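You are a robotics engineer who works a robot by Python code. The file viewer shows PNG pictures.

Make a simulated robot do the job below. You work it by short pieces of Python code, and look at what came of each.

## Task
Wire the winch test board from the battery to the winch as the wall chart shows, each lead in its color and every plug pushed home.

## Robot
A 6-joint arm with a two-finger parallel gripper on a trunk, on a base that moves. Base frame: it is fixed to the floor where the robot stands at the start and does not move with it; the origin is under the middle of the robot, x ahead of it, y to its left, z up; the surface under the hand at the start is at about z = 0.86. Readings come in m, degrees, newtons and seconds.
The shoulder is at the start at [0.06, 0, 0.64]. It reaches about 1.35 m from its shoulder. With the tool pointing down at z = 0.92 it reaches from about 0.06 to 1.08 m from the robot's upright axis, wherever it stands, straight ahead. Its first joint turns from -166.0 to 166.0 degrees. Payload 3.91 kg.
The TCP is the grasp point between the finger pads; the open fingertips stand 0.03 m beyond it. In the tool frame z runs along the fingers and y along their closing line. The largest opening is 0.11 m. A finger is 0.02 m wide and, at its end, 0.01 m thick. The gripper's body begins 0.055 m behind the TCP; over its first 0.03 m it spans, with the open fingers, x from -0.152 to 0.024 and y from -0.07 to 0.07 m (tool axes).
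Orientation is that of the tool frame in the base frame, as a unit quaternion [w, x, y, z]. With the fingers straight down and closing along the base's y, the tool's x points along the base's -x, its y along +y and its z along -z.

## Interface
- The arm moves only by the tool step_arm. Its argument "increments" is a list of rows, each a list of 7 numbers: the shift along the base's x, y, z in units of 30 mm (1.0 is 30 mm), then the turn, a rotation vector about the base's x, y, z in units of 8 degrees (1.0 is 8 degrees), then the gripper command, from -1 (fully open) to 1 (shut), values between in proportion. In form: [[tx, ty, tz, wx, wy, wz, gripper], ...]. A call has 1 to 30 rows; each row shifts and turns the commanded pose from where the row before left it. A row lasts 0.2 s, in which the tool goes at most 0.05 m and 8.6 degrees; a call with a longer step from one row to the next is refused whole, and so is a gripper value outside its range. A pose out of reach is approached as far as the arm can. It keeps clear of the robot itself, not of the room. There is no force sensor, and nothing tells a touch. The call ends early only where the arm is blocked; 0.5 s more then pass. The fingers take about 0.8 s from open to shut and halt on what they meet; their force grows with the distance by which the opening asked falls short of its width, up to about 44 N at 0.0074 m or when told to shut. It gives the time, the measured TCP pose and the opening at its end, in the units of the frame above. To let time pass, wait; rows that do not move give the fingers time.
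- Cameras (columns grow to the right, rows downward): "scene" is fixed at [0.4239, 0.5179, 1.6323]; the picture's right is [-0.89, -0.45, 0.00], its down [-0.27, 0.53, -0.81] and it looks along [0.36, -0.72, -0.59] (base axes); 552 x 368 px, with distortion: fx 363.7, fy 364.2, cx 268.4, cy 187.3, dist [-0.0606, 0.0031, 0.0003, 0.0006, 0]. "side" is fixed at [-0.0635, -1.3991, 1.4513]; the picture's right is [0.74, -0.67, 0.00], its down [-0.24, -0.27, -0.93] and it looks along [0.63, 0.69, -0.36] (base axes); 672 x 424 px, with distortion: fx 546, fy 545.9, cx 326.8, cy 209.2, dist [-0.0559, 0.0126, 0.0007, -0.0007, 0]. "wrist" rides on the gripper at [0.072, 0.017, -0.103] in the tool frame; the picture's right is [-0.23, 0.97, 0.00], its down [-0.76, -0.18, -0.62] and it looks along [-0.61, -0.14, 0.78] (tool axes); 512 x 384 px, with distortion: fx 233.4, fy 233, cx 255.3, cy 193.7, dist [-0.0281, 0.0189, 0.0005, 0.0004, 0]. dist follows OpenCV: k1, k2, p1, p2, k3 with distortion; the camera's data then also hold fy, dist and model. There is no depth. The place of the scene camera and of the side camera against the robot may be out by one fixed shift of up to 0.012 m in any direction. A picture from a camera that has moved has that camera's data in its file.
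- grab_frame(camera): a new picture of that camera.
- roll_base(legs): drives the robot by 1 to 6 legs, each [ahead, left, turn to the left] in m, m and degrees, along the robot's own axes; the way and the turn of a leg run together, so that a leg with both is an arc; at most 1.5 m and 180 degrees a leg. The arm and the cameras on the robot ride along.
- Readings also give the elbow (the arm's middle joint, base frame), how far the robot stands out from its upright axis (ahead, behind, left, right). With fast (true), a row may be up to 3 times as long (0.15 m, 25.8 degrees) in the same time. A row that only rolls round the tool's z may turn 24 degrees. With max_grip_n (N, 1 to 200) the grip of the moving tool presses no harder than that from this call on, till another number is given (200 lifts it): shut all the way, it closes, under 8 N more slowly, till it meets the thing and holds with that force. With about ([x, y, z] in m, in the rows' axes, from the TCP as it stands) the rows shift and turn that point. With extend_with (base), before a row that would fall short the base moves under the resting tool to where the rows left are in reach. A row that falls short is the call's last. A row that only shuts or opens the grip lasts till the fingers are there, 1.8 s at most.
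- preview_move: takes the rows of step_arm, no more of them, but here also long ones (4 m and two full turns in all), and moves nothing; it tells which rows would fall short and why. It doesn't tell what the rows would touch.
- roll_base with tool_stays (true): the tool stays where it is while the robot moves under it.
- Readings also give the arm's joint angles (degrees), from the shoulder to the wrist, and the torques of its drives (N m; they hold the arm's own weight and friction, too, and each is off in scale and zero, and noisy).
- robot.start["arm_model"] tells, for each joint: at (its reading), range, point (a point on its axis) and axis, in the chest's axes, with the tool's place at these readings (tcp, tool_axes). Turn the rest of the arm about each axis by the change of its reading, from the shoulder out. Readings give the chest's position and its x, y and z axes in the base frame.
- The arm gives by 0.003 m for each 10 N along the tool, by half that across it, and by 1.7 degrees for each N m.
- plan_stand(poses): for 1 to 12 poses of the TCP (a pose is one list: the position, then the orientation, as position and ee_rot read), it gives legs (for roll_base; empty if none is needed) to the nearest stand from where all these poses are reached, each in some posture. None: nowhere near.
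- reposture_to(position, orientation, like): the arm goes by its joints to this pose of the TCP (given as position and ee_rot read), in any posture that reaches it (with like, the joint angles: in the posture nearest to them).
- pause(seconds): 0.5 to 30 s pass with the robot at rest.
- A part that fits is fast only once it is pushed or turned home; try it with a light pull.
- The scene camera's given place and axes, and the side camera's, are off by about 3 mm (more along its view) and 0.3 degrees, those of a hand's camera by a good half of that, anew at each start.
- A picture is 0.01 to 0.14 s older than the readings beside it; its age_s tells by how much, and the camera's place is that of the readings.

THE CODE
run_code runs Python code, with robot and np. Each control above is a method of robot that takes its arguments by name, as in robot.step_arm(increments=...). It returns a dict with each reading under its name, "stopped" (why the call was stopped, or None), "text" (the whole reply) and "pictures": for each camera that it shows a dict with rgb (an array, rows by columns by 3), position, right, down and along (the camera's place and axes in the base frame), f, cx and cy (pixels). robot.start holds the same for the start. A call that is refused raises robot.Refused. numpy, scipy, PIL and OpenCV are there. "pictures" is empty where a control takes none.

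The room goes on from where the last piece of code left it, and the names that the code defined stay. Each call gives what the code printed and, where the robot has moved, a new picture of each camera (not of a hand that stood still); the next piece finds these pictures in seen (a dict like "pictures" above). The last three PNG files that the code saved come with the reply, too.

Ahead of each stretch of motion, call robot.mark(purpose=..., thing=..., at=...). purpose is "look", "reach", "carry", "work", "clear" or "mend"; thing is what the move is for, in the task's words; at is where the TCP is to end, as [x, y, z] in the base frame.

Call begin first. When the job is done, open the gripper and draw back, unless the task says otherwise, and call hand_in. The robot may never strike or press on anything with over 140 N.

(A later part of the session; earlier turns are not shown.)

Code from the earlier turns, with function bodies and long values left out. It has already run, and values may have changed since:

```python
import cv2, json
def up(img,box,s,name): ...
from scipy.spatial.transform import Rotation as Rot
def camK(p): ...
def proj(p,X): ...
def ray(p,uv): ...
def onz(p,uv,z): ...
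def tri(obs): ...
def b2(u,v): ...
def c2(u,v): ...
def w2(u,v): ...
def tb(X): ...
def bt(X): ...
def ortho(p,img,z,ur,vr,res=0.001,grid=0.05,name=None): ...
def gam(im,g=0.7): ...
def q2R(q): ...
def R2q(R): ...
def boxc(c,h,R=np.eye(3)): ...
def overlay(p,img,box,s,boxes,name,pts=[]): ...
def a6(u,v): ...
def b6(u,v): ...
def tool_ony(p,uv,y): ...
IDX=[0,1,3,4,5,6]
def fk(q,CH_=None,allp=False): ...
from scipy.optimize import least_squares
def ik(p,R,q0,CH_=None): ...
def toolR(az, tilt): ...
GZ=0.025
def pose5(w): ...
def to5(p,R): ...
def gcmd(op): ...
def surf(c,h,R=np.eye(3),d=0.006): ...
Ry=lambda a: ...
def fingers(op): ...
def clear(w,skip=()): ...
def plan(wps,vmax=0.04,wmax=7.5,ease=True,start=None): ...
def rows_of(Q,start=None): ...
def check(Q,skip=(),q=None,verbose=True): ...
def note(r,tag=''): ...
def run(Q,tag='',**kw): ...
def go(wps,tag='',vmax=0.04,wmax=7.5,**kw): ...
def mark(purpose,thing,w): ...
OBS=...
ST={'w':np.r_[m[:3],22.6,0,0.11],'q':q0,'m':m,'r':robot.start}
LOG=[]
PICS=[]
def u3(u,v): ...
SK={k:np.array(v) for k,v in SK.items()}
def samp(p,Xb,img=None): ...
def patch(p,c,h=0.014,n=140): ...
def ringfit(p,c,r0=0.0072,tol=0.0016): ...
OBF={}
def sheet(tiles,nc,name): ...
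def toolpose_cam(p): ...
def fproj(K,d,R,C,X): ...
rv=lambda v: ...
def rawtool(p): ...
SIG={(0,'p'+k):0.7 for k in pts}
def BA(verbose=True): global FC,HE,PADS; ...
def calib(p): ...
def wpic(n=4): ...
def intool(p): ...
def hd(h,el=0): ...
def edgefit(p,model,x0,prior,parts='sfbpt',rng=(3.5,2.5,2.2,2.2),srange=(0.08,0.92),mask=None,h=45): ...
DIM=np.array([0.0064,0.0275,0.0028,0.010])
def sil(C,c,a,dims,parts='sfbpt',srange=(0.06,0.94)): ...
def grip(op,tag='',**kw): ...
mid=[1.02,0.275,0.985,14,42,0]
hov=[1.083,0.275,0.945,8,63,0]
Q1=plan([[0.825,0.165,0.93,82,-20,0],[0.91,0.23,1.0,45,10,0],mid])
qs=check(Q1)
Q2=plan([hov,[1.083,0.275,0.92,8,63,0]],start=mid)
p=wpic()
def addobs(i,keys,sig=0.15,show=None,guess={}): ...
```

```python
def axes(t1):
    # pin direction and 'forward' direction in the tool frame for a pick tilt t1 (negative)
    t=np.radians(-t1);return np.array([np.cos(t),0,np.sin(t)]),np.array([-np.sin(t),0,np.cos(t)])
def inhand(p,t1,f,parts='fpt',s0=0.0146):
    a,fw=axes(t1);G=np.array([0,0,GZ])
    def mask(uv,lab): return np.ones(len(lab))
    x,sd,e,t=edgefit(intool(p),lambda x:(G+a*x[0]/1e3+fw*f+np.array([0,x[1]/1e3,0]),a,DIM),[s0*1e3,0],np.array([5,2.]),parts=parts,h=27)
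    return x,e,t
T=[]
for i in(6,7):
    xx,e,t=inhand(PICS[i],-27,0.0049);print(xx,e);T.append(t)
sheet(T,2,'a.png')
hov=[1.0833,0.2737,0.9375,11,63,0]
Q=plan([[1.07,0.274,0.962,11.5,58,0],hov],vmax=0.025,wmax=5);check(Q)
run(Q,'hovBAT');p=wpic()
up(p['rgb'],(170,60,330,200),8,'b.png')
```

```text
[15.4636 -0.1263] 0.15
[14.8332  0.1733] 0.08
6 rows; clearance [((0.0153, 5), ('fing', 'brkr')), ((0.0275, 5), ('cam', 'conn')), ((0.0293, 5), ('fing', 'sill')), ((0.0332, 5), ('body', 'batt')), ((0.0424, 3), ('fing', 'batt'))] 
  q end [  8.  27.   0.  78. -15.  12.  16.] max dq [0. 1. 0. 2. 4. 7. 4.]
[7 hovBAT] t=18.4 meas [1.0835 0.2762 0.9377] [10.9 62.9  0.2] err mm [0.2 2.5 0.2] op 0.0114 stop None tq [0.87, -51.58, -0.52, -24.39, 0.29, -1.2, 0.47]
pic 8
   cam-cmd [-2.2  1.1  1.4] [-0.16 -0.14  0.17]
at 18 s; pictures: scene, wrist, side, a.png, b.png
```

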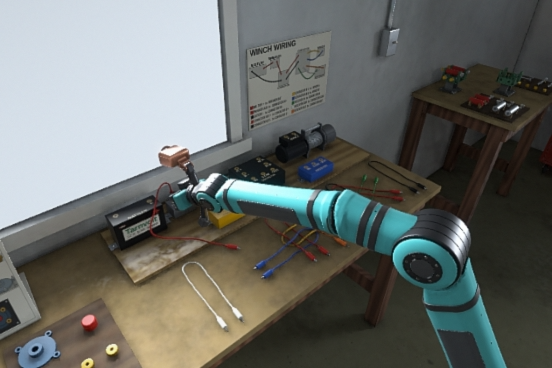

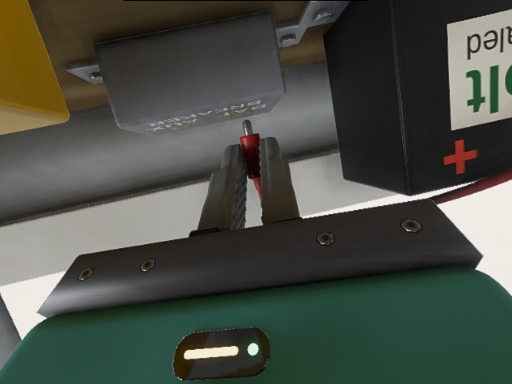

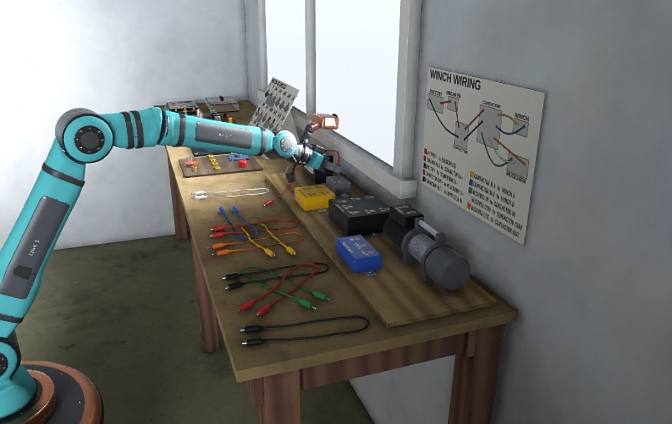

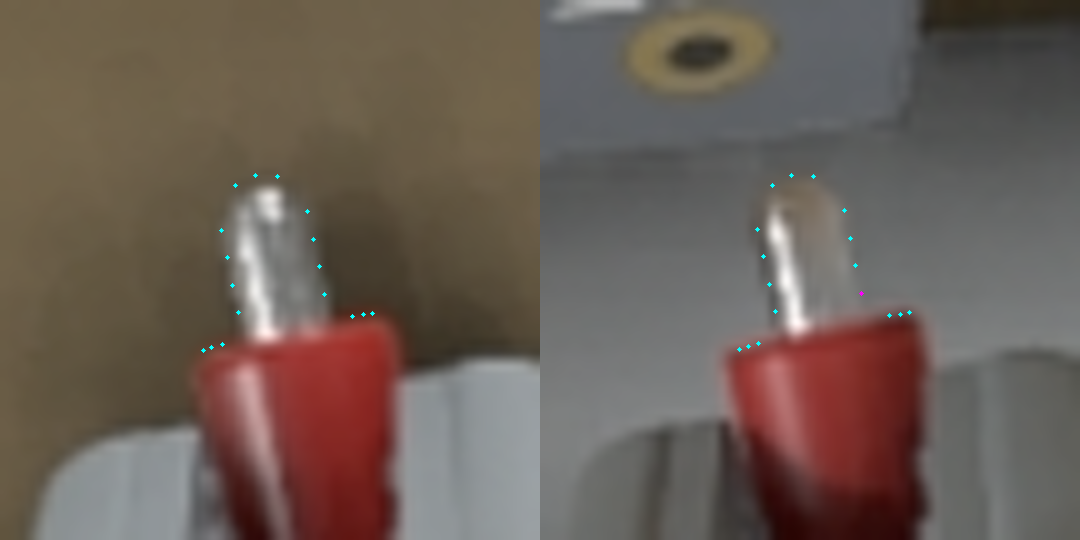

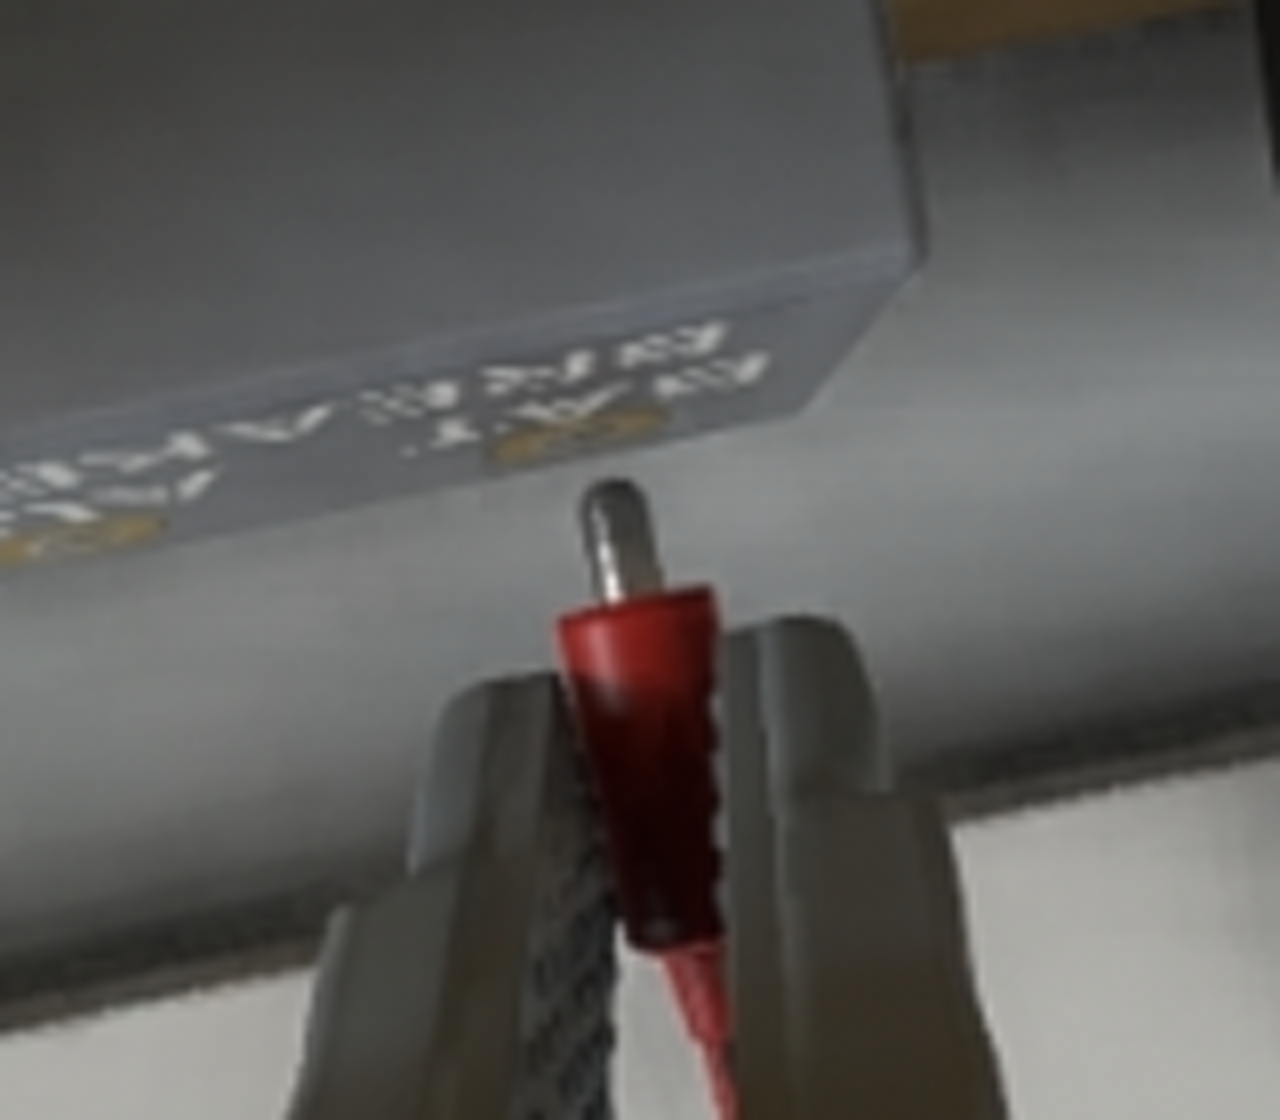

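```python
def goldfit(p,k,guess=None,r=0.0073):
    # match a rendered ring to the 'goldness' of the picture; returns the pixel of the centre
    K,d,R,C=camK(p);im=p['rgb'].astype(float);c0=fproj(K,d,R,C,bt(SK[k]))[0];g=c0 if guess is None else np.array(guess,float)
    gold=(im[...,0]+im[...,1])/2-im[...,2]
    an=np.linspace(0,2*np.pi,120,endpoint=False);rr=np.linspace(0.0035,r,12)
    X=SK[k]+np.stack([np.outer(rr,np.cos(an)),np.outer(rr,np.sin(an)),np.zeros((12,120))],-1).reshape(-1,3)
    off=fproj(K,d,R,C,bt(X))-c0;wt=np.repeat(rr,120)
    hx,hy=int(np.abs(off[:,0]).max()+6),int(np.abs(off[:,1]).max()+6);x0,y0=int(round(g[0])),int(round(g[1]))
    yy,xx=np.mgrid[y0-hy:y0+hy+1,x0-hx:x0+hx+1];obs=gold[yy,xx].ravel()
    def f(x):
        q=off+x[:2];m=(np.exp(-((xx.ravel()[:,None]-q[:,0])**2+(yy.ravel()[:,None]-q[:,1])**2)/(2*0.9**2))@wt);m/=m.max()
        A=np.c_[m,np.ones_like(m),xx.ravel()-x0,yy.ravel()-y0];return obs-A@np.linalg.lstsq(A,obs,rcond=None)[0]
    s=least_squares(f,g,diff_step=1e-4);return s.x,s.x-c0
p=PICS[8]
for k,g in(('BAT',(241.4,114.2)),('AUX',(179,127))):
    uv,dd=goldfit(p,k,g);print(k,uv,dd);OBF[(8,k)]=uv;SIG[(8,k)]=0.25
xx,e,t=inhand(p,-27,0.0049);print(xx,e)
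def pinworld(p,t1,f,xx):
    a,fw=axes(t1);c=np.array([0,0,GZ])+a*xx[0]/1e3+fw*f+np.array([0,xx[1]/1e3,0])
    K,d,R,C=camK(p);_,_,Rt,Ct=camK(intool(p));M=R.T@Rt
    return tb(C+M@(c-Ct)),tb(M@a)
BA(False);print(HE,SK['BAT'])
c,a=pinworld(p,-27,0.0049,xx);print('shoulder',c,a,'tip-socket mm',(c+a*0.01-SK['BAT'])*1e3)
K,d,R,C=camK(p);print(tb(C-bt(tb(camK(calib(dict(p)))[3])))*1e3)
overlay(p,gam(p['rgb']),(160,90,290,170),10,[],'a.png',[bt(SK['BAT']),bt(SK['AUX']),bt(c),bt(c+a*.01),bt(c+a*(c[2]-SK['BAT'][2]))])
```

```text
BAT [241.6409 113.6549] [-2.2802  1.0807]
AUX [178.4812 126.9942] [-2.9395  1.2872]
[14.8828  0.0088] 0.06
[ 0.3875  1.4404  0.0689 -0.3273  0.0525  0.1311] [1.0869 0.2751 0.9101]
shoulder [1.0861 0.2767 0.924 ] [-0.0028  0.0028 -1.    ] tip-socket mm [-0.8397  1.562   3.8772]
[ 0.1756  0.833  -0.1092]
at 18 s; pictures: a.png
```

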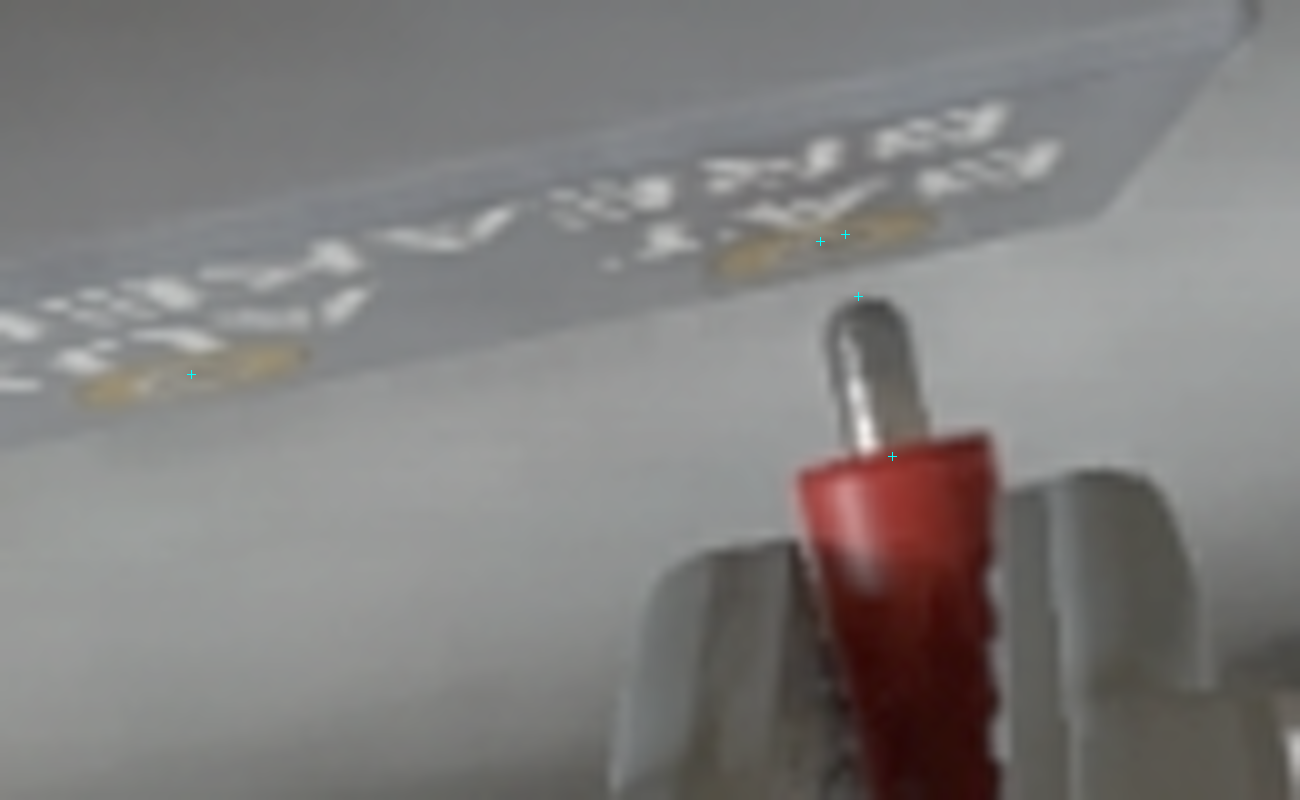

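```python
g=robot.grab_frame(camera='wrist');print({k:v for k,v in g.items() if k not in('pictures','text')})
mark('work','red plug into breaker BAT',[1.083,0.275,0.923,11,63,0])
w=ST['w'].copy();w1=w+[0.0004,-0.0016,-0.002,0,0,0];w2_=w1+[0,0,-0.0035,0,0,0];w3=w2_+[0,0,-0.0035,0,0,0]
run(np.array([w1,w2_,w3]),'halfBAT');p=wpic()
up(gam(p['rgb']),(170,80,330,200),8,'a.png')
```

```text
{'stopped': None, 'taken': ''}
[8 halfBAT] t=19.3 meas [1.0822 0.2749 0.931 ] [10.9 63.2  0.3] err mm [-1.5  2.8  2.5] op 0.0113 stop None tq [4.13, -48.05, -0.96, -21.18, -0.58, -0.2, 0.68]
pic 9
   cam-cmd [-1.8  3.1  2.9] [-0.02  0.27  0.3 ]
at 19 s; pictures: scene, wrist, side, a.png
```

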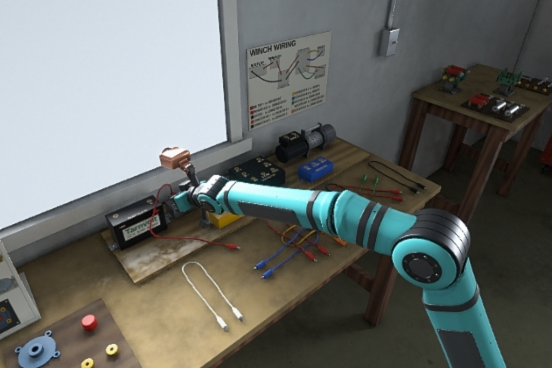

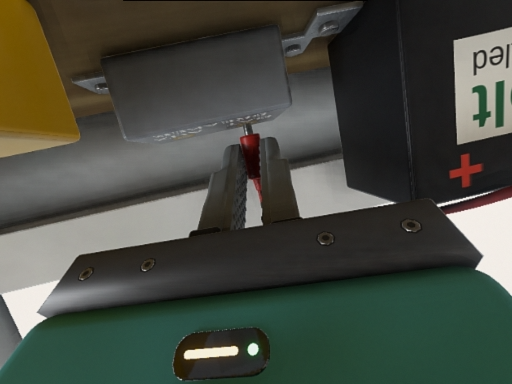

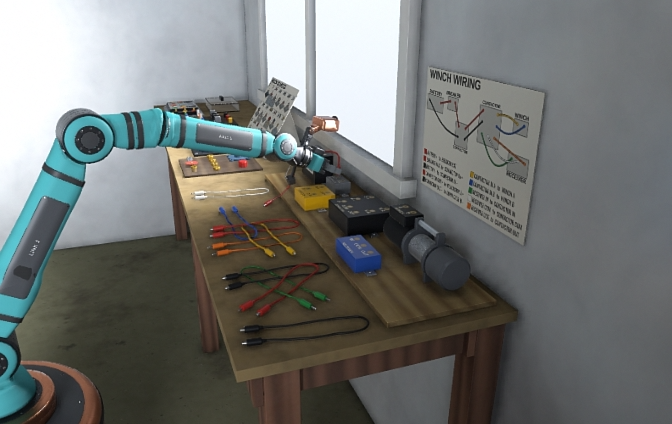

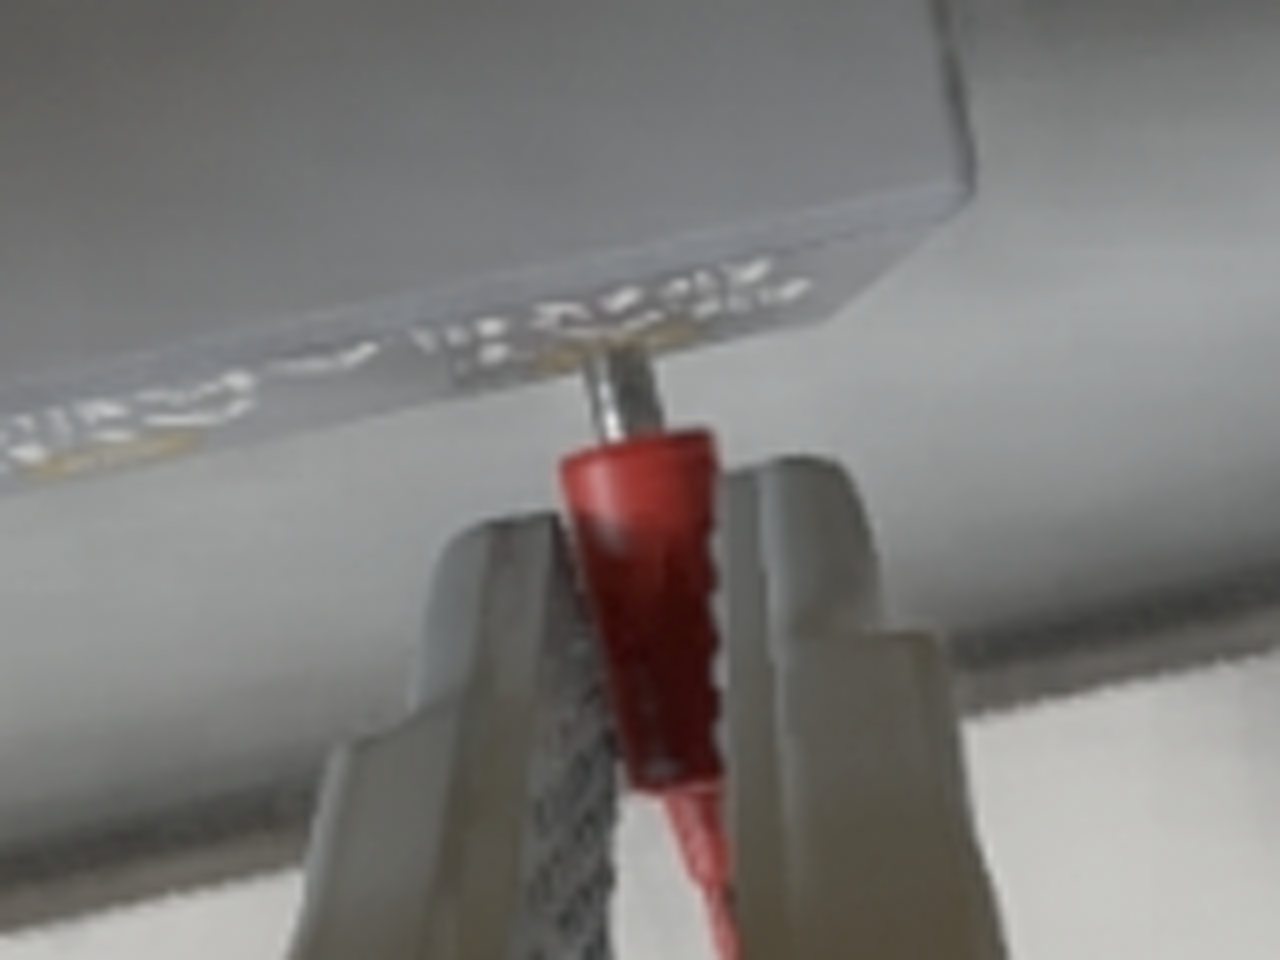

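```python
def jac(q):
    T,ps=fk(q,allp=True);J=[]
    for i in IDX:
        q2=np.array(q,float);q2[i]+=0.01;T2=fk(q2);g=lambda T:T[:3,3]+T[:3,2]*GZ
        J.append(np.r_[(g(T2)-g(T)),Rot.from_matrix(T2[:3,:3]@T[:3,:3].T).as_rotvec()]/np.radians(0.01))
    return np.array(J)
def force(ref,cur=-1):
    dt=(np.array(LOG[cur]['r']['joint torques'])-LOG[ref]['r']['joint torques'])[IDX];J=jac(LOG[cur]['r']['joint angles'])[:,:3]
    w=np.array([1,1,1,2,2,2.]);return tb(-np.linalg.lstsq(J*w[:,None],dt*w,rcond=None)[0]).round(1)
print(force(7))
w=ST['w'].copy();run(np.array([w+[0,0.0003,-0.003,0,0,0],w+[0,0.0005,-0.006,0,0,0],w+[0,0.0005,-0.0085,0,0,0]]),'pushBAT');p=wpic();print(force(7))
up(gam(p['rgb']),(170,80,330,200),8,'a.png')
```

```text
[0.5 3.4 3.7]
[9 pushBAT] t=20.3 meas [1.0832 0.2745 0.9258] [10.9 63.6  0.2] err mm [-0.5  1.9  5.8] op 0.0113 stop None tq [2.28, -43.4, -1.55, -17.51, -0.17, 0.29, 0.69]
pic 10
   cam-cmd [-1.6  1.4  5.2] [-0.02  0.4   0.19]
[0.9 1.6 8.2]
at 20 s; pictures: scene, wrist, side, a.png
```

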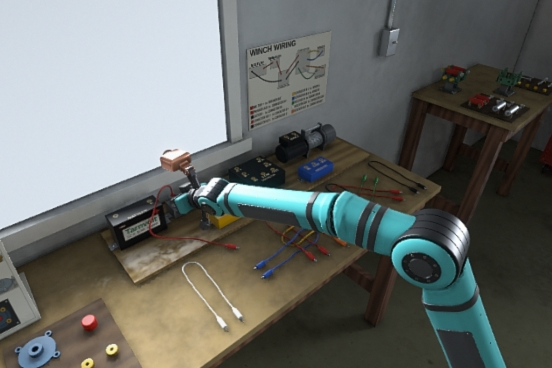

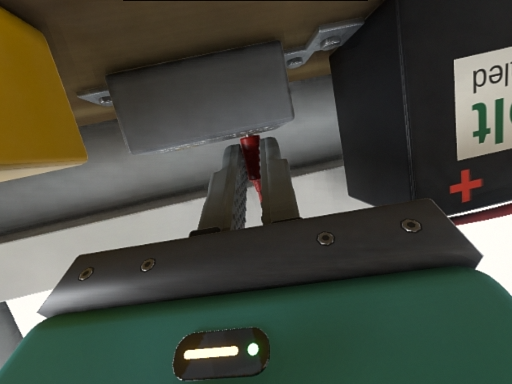

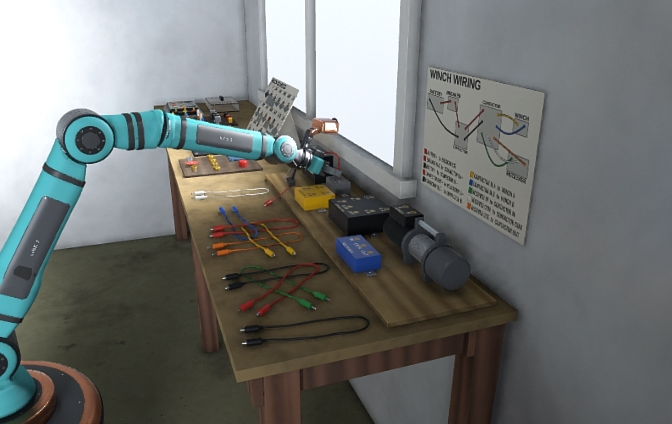

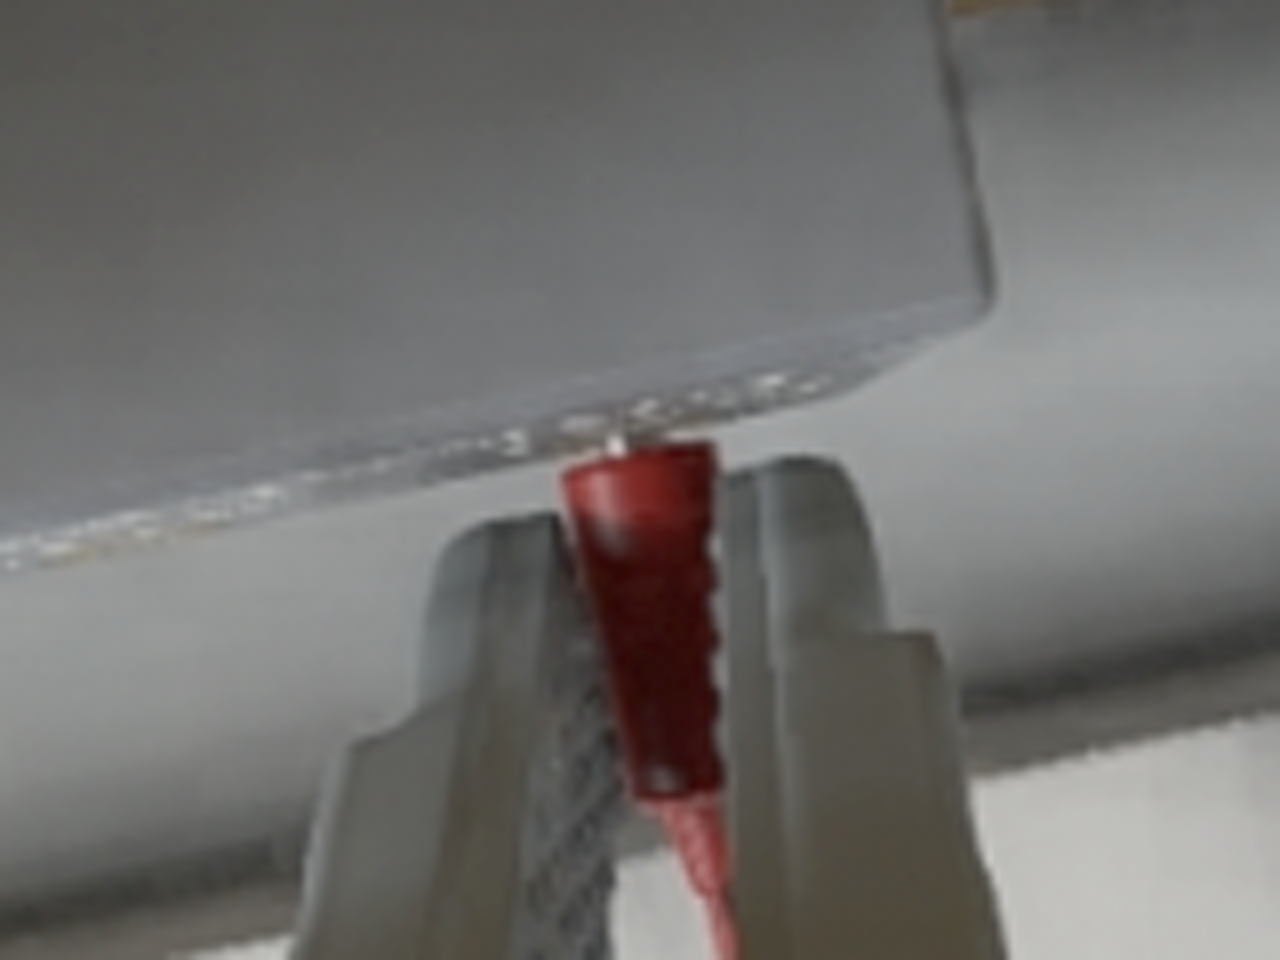

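```python
w=ST['w'].copy();run(np.array([w+[0,0,-0.0025,0,0,0],w+[0,0,-0.005,0,0,0]]),'pushBAT2');p=wpic();print(force(7))
up(gam(p['rgb']),(170,80,330,200),8,'a.png')
```

```text
[10 pushBAT2] t=21.0 meas [1.0834 0.2741 0.9224] [11.1 63.7  0.2] err mm [-0.3  1.5  7.4] op 0.0112 stop None tq [1.67, -39.7, -0.45, -14.12, -0.11, 1.48, 0.7]
pic 11
   cam-cmd [-2.3  0.8  7.8] [-0.02  0.66  0.34]
[ 3.5  1.7 12.4]
at 21 s; pictures: scene, wrist, side, a.png
```

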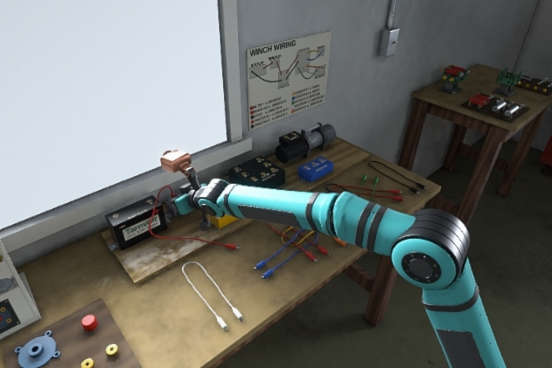

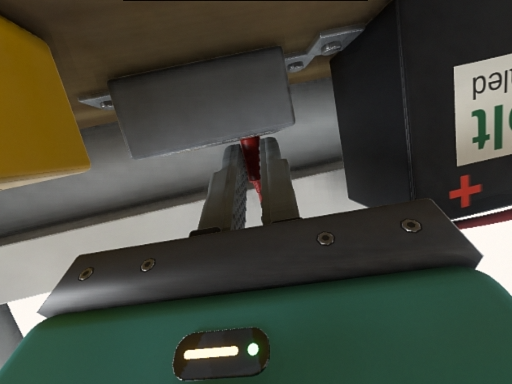

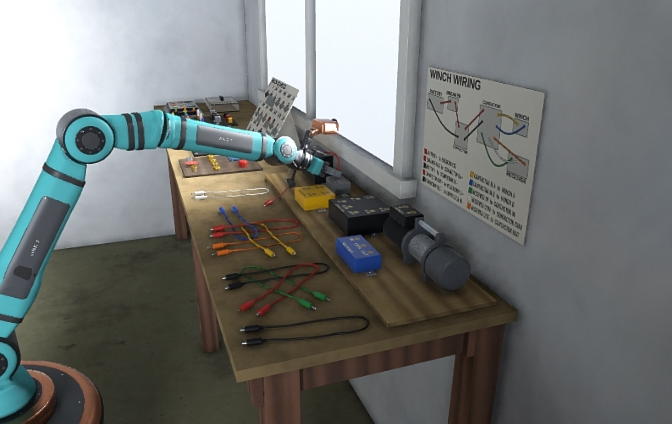

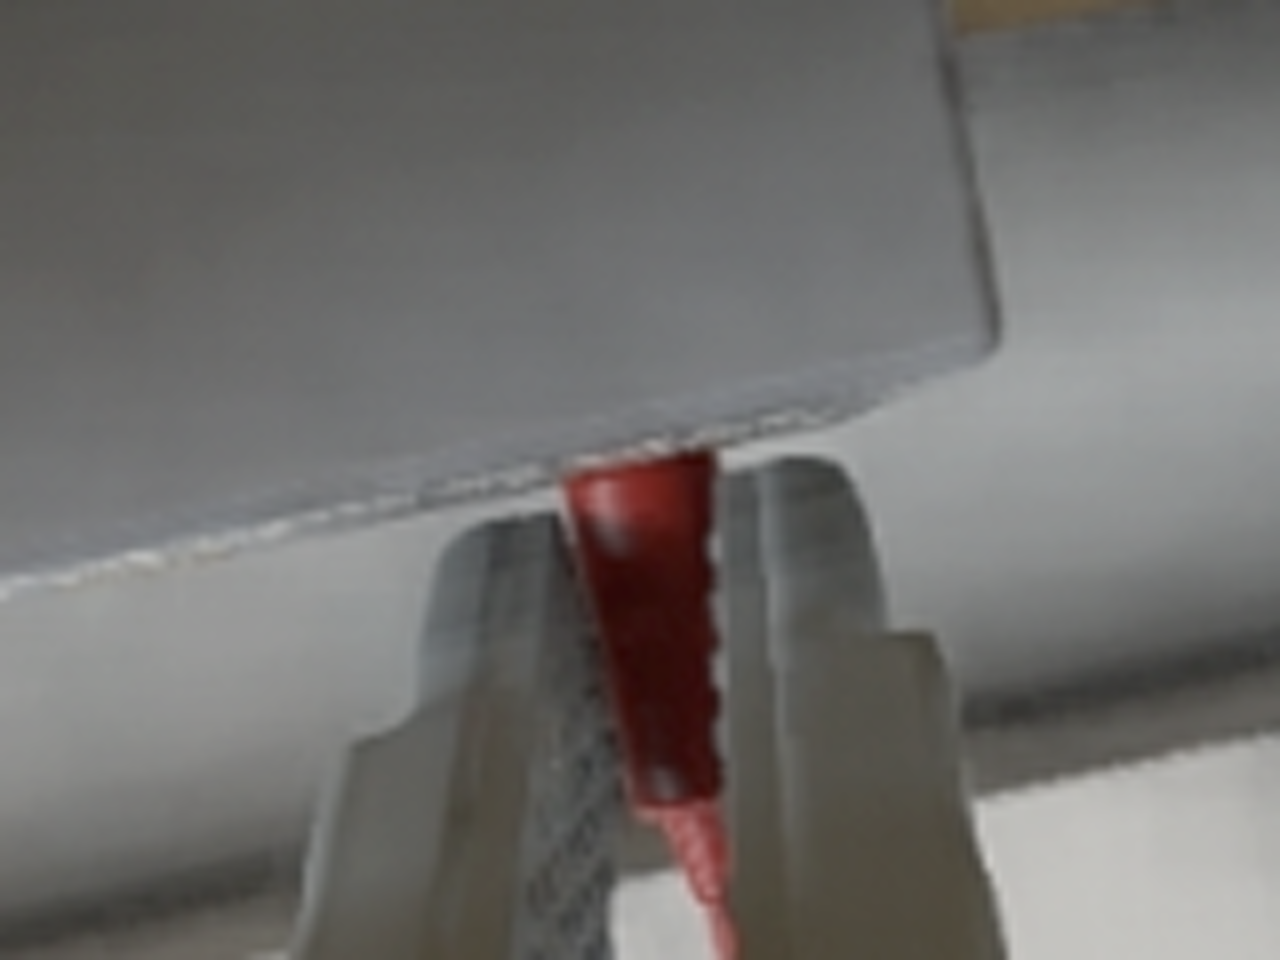

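```python
w=ST['w'].copy();run(np.array([w+[0,0,0.0045,0,0,0],w+[0,0,0.0088,0,0,0]]),'pullBAT');p=wpic();print(force(7))
up(gam(p['rgb']),(170,80,330,200),8,'a.png')
```

```text
[11 pullBAT] t=21.7 meas [1.0837 0.2743 0.9219] [10.8 62.8  0.1] err mm [-0.   1.7 -1.9] op 0.0113 stop None tq [2.07, -53.61, -1.79, -23.97, 0.49, -2.2, 0.27]
pic 12
   cam-cmd [-1.6  1.4 -1. ] [-0.21 -0.18 -0.07]
[ 0.7  1.1 -1.4]
at 22 s; pictures: scene, wrist, side, a.png
```

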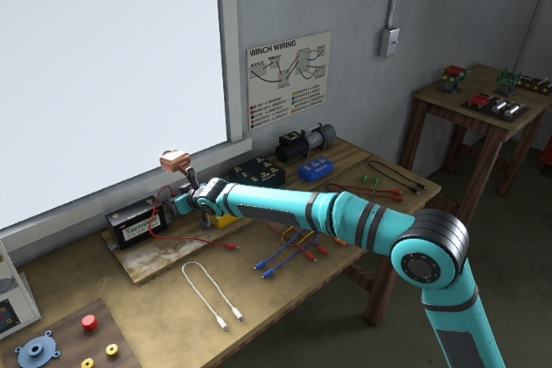

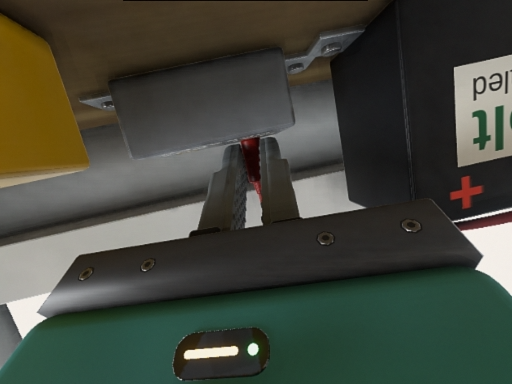

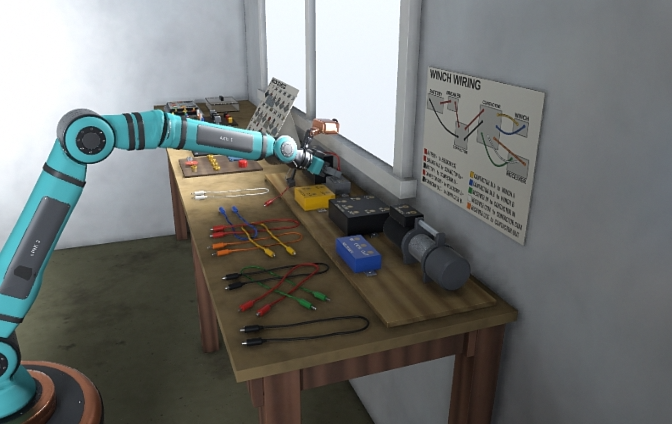

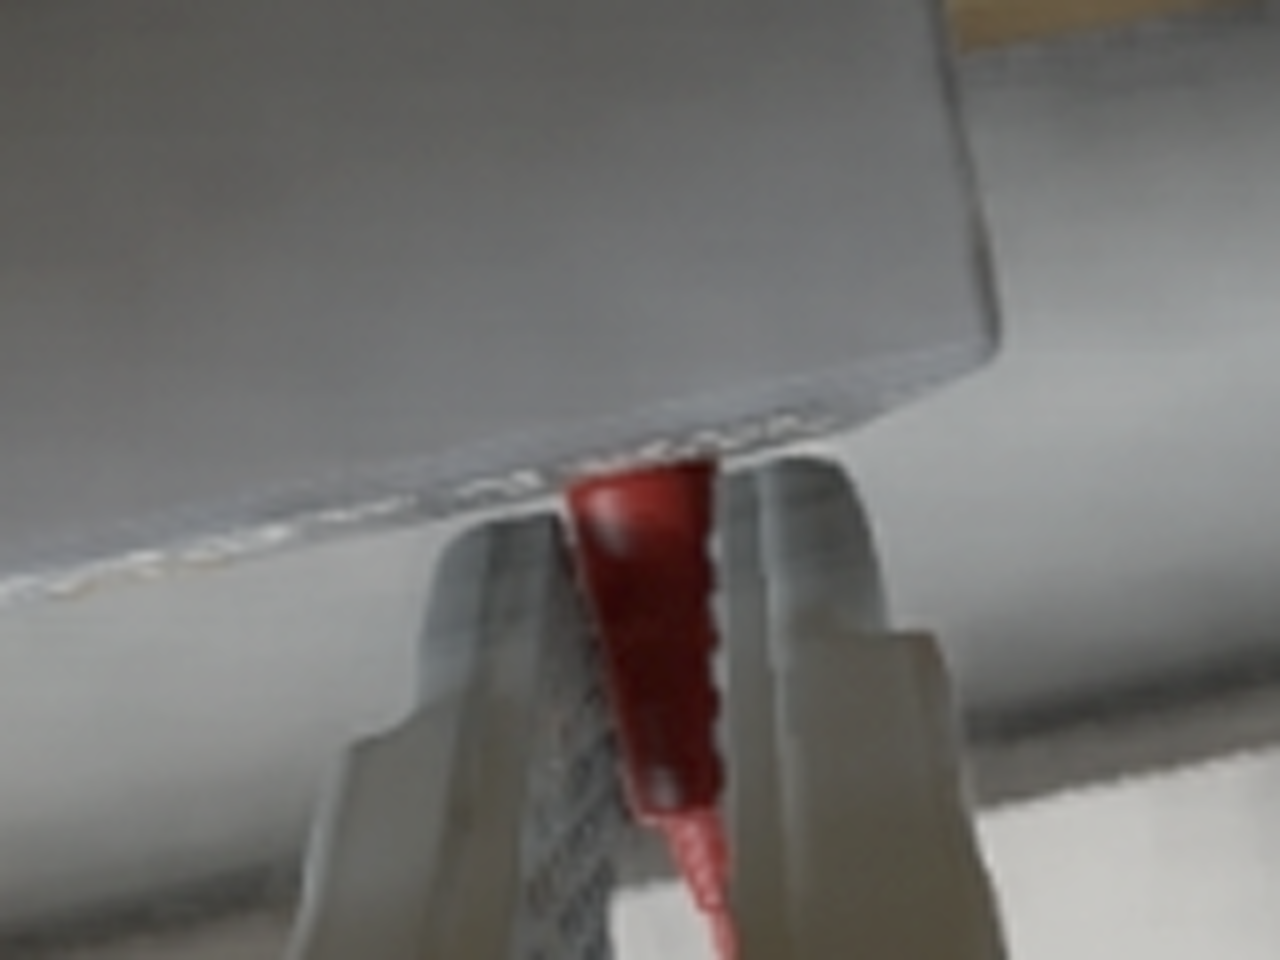

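```python
def fixed(n=3):
    global FS,FD
    FS=dict(Sc,rgb=np.mean([robot.grab_frame(camera='scene')['pictures']['scene']['rgb'] for i in range(n)],0).round().astype(np.uint8))
    FD=dict(Dc,rgb=np.mean([robot.grab_frame(camera='side')['pictures']['side']['rgb'] for i in range(n)],0).round().astype(np.uint8))
def views(ur=(0.57,1.17),vr=(-0.55,0.55),res=0.0008,z=0.866):
    fixed();ortho(FS,gam(FS['rgb'],.75),z,ur,vr,res,name='a.png');ortho(FD,gam(FD['rgb'],.75),z,ur,vr,res,name='b.png')
views((0.57,1.17),(-0.1,0.55),0.0006)
```

```text
at 22 s; pictures: a.png, b.png
```

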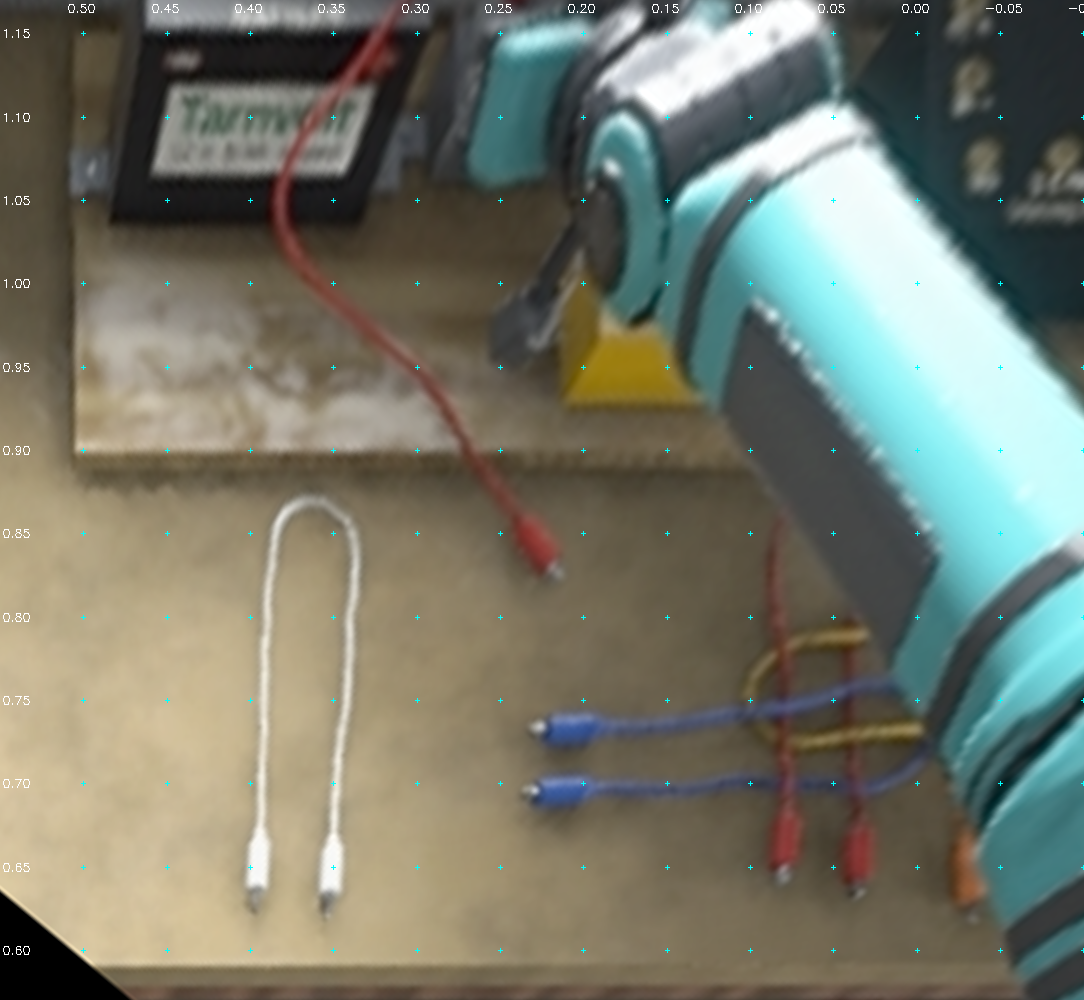

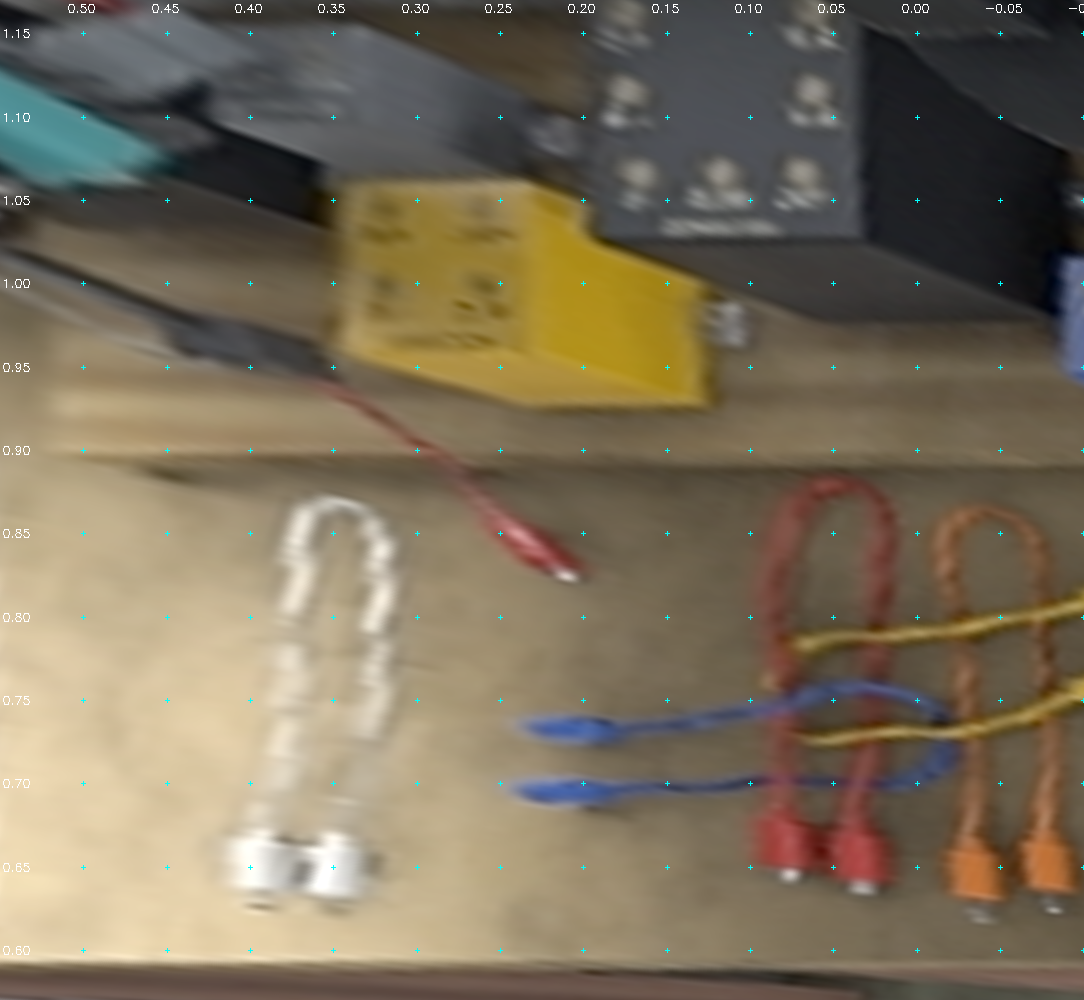

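```python
OBS['pBAT']=([1.080,0.268,0.91],[1.094,0.282,0.95])
w=ST['w'].copy()
view=[0.852,0.232,0.94,30,3,0.030]
w1=w+[0,0,-0.002,0,0,0.028]
Q=plan([[1.045,0.267,0.948,11,60,0.028],[0.95,0.255,0.99,19,33,0.03],view],start=w1);check(Q)
check([np.array([0.847,0.228,0.8707,31.5,-24,0.03])])
mark('clear','red plug in breaker BAT',[1.045,0.267,0.948,11,60,0.028])
run(np.array([w1]),'open')
mark('reach','red lead, second plug',[0.847,0.228,0.87,31.5,-24,0.03])
run(Q,'viewR3b');p=wpic()
up(gam(p['rgb']),(150,20,380,230),5,'a.png')
```

```text
11 rows; clearance [((0.0057, 0), ('fing', 'pBAT')), ((0.0098, 0), ('fing', 'brkr')), ((0.027, 0), ('cam', 'conn')), ((0.0333, 0), ('cam', 'board')), ((0.0422, 1), ('fing', 'conn'))] 
  q end [  8.  22.   0.  73.   1.  82. -16.] max dq [ 0.  3.  0.  3.  8. 10.  8.]
1 rows; clearance [((0.0021, 0), ('fing', 'table')), ((0.0177, 0), ('brk', 'board')), ((0.0202, 0), ('fing', 'board')), ((0.021, 0), ('body', 'conn'))] 
  q end [  6.  33.   0.  65.  -6. 105. -16.] max dq 
[12 open] t=22.3 meas [1.083  0.2723 0.9233] [10.9 62.9 -0.2] err mm [-0.7 -0.3  1.5] op 0.028 stop None tq [1.15, -51.79, -0.99, -24.41, 0.21, -1.28, 0.47]
[13 viewR3b] t=25.0 meas [0.8508 0.2332 0.9426] [29.9  3.2 -0.2] err mm [-1.2  1.2  2.6] op 0.0302 stop None tq [0.86, -44.93, -0.96, -23.32, 0.28, -0.27, 0.6]
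pic 13
   cam-cmd [-3.   1.2  4.3] [-0.1   0.31 -0.35]
at 25 s; pictures: scene, wrist, side, a.png
```

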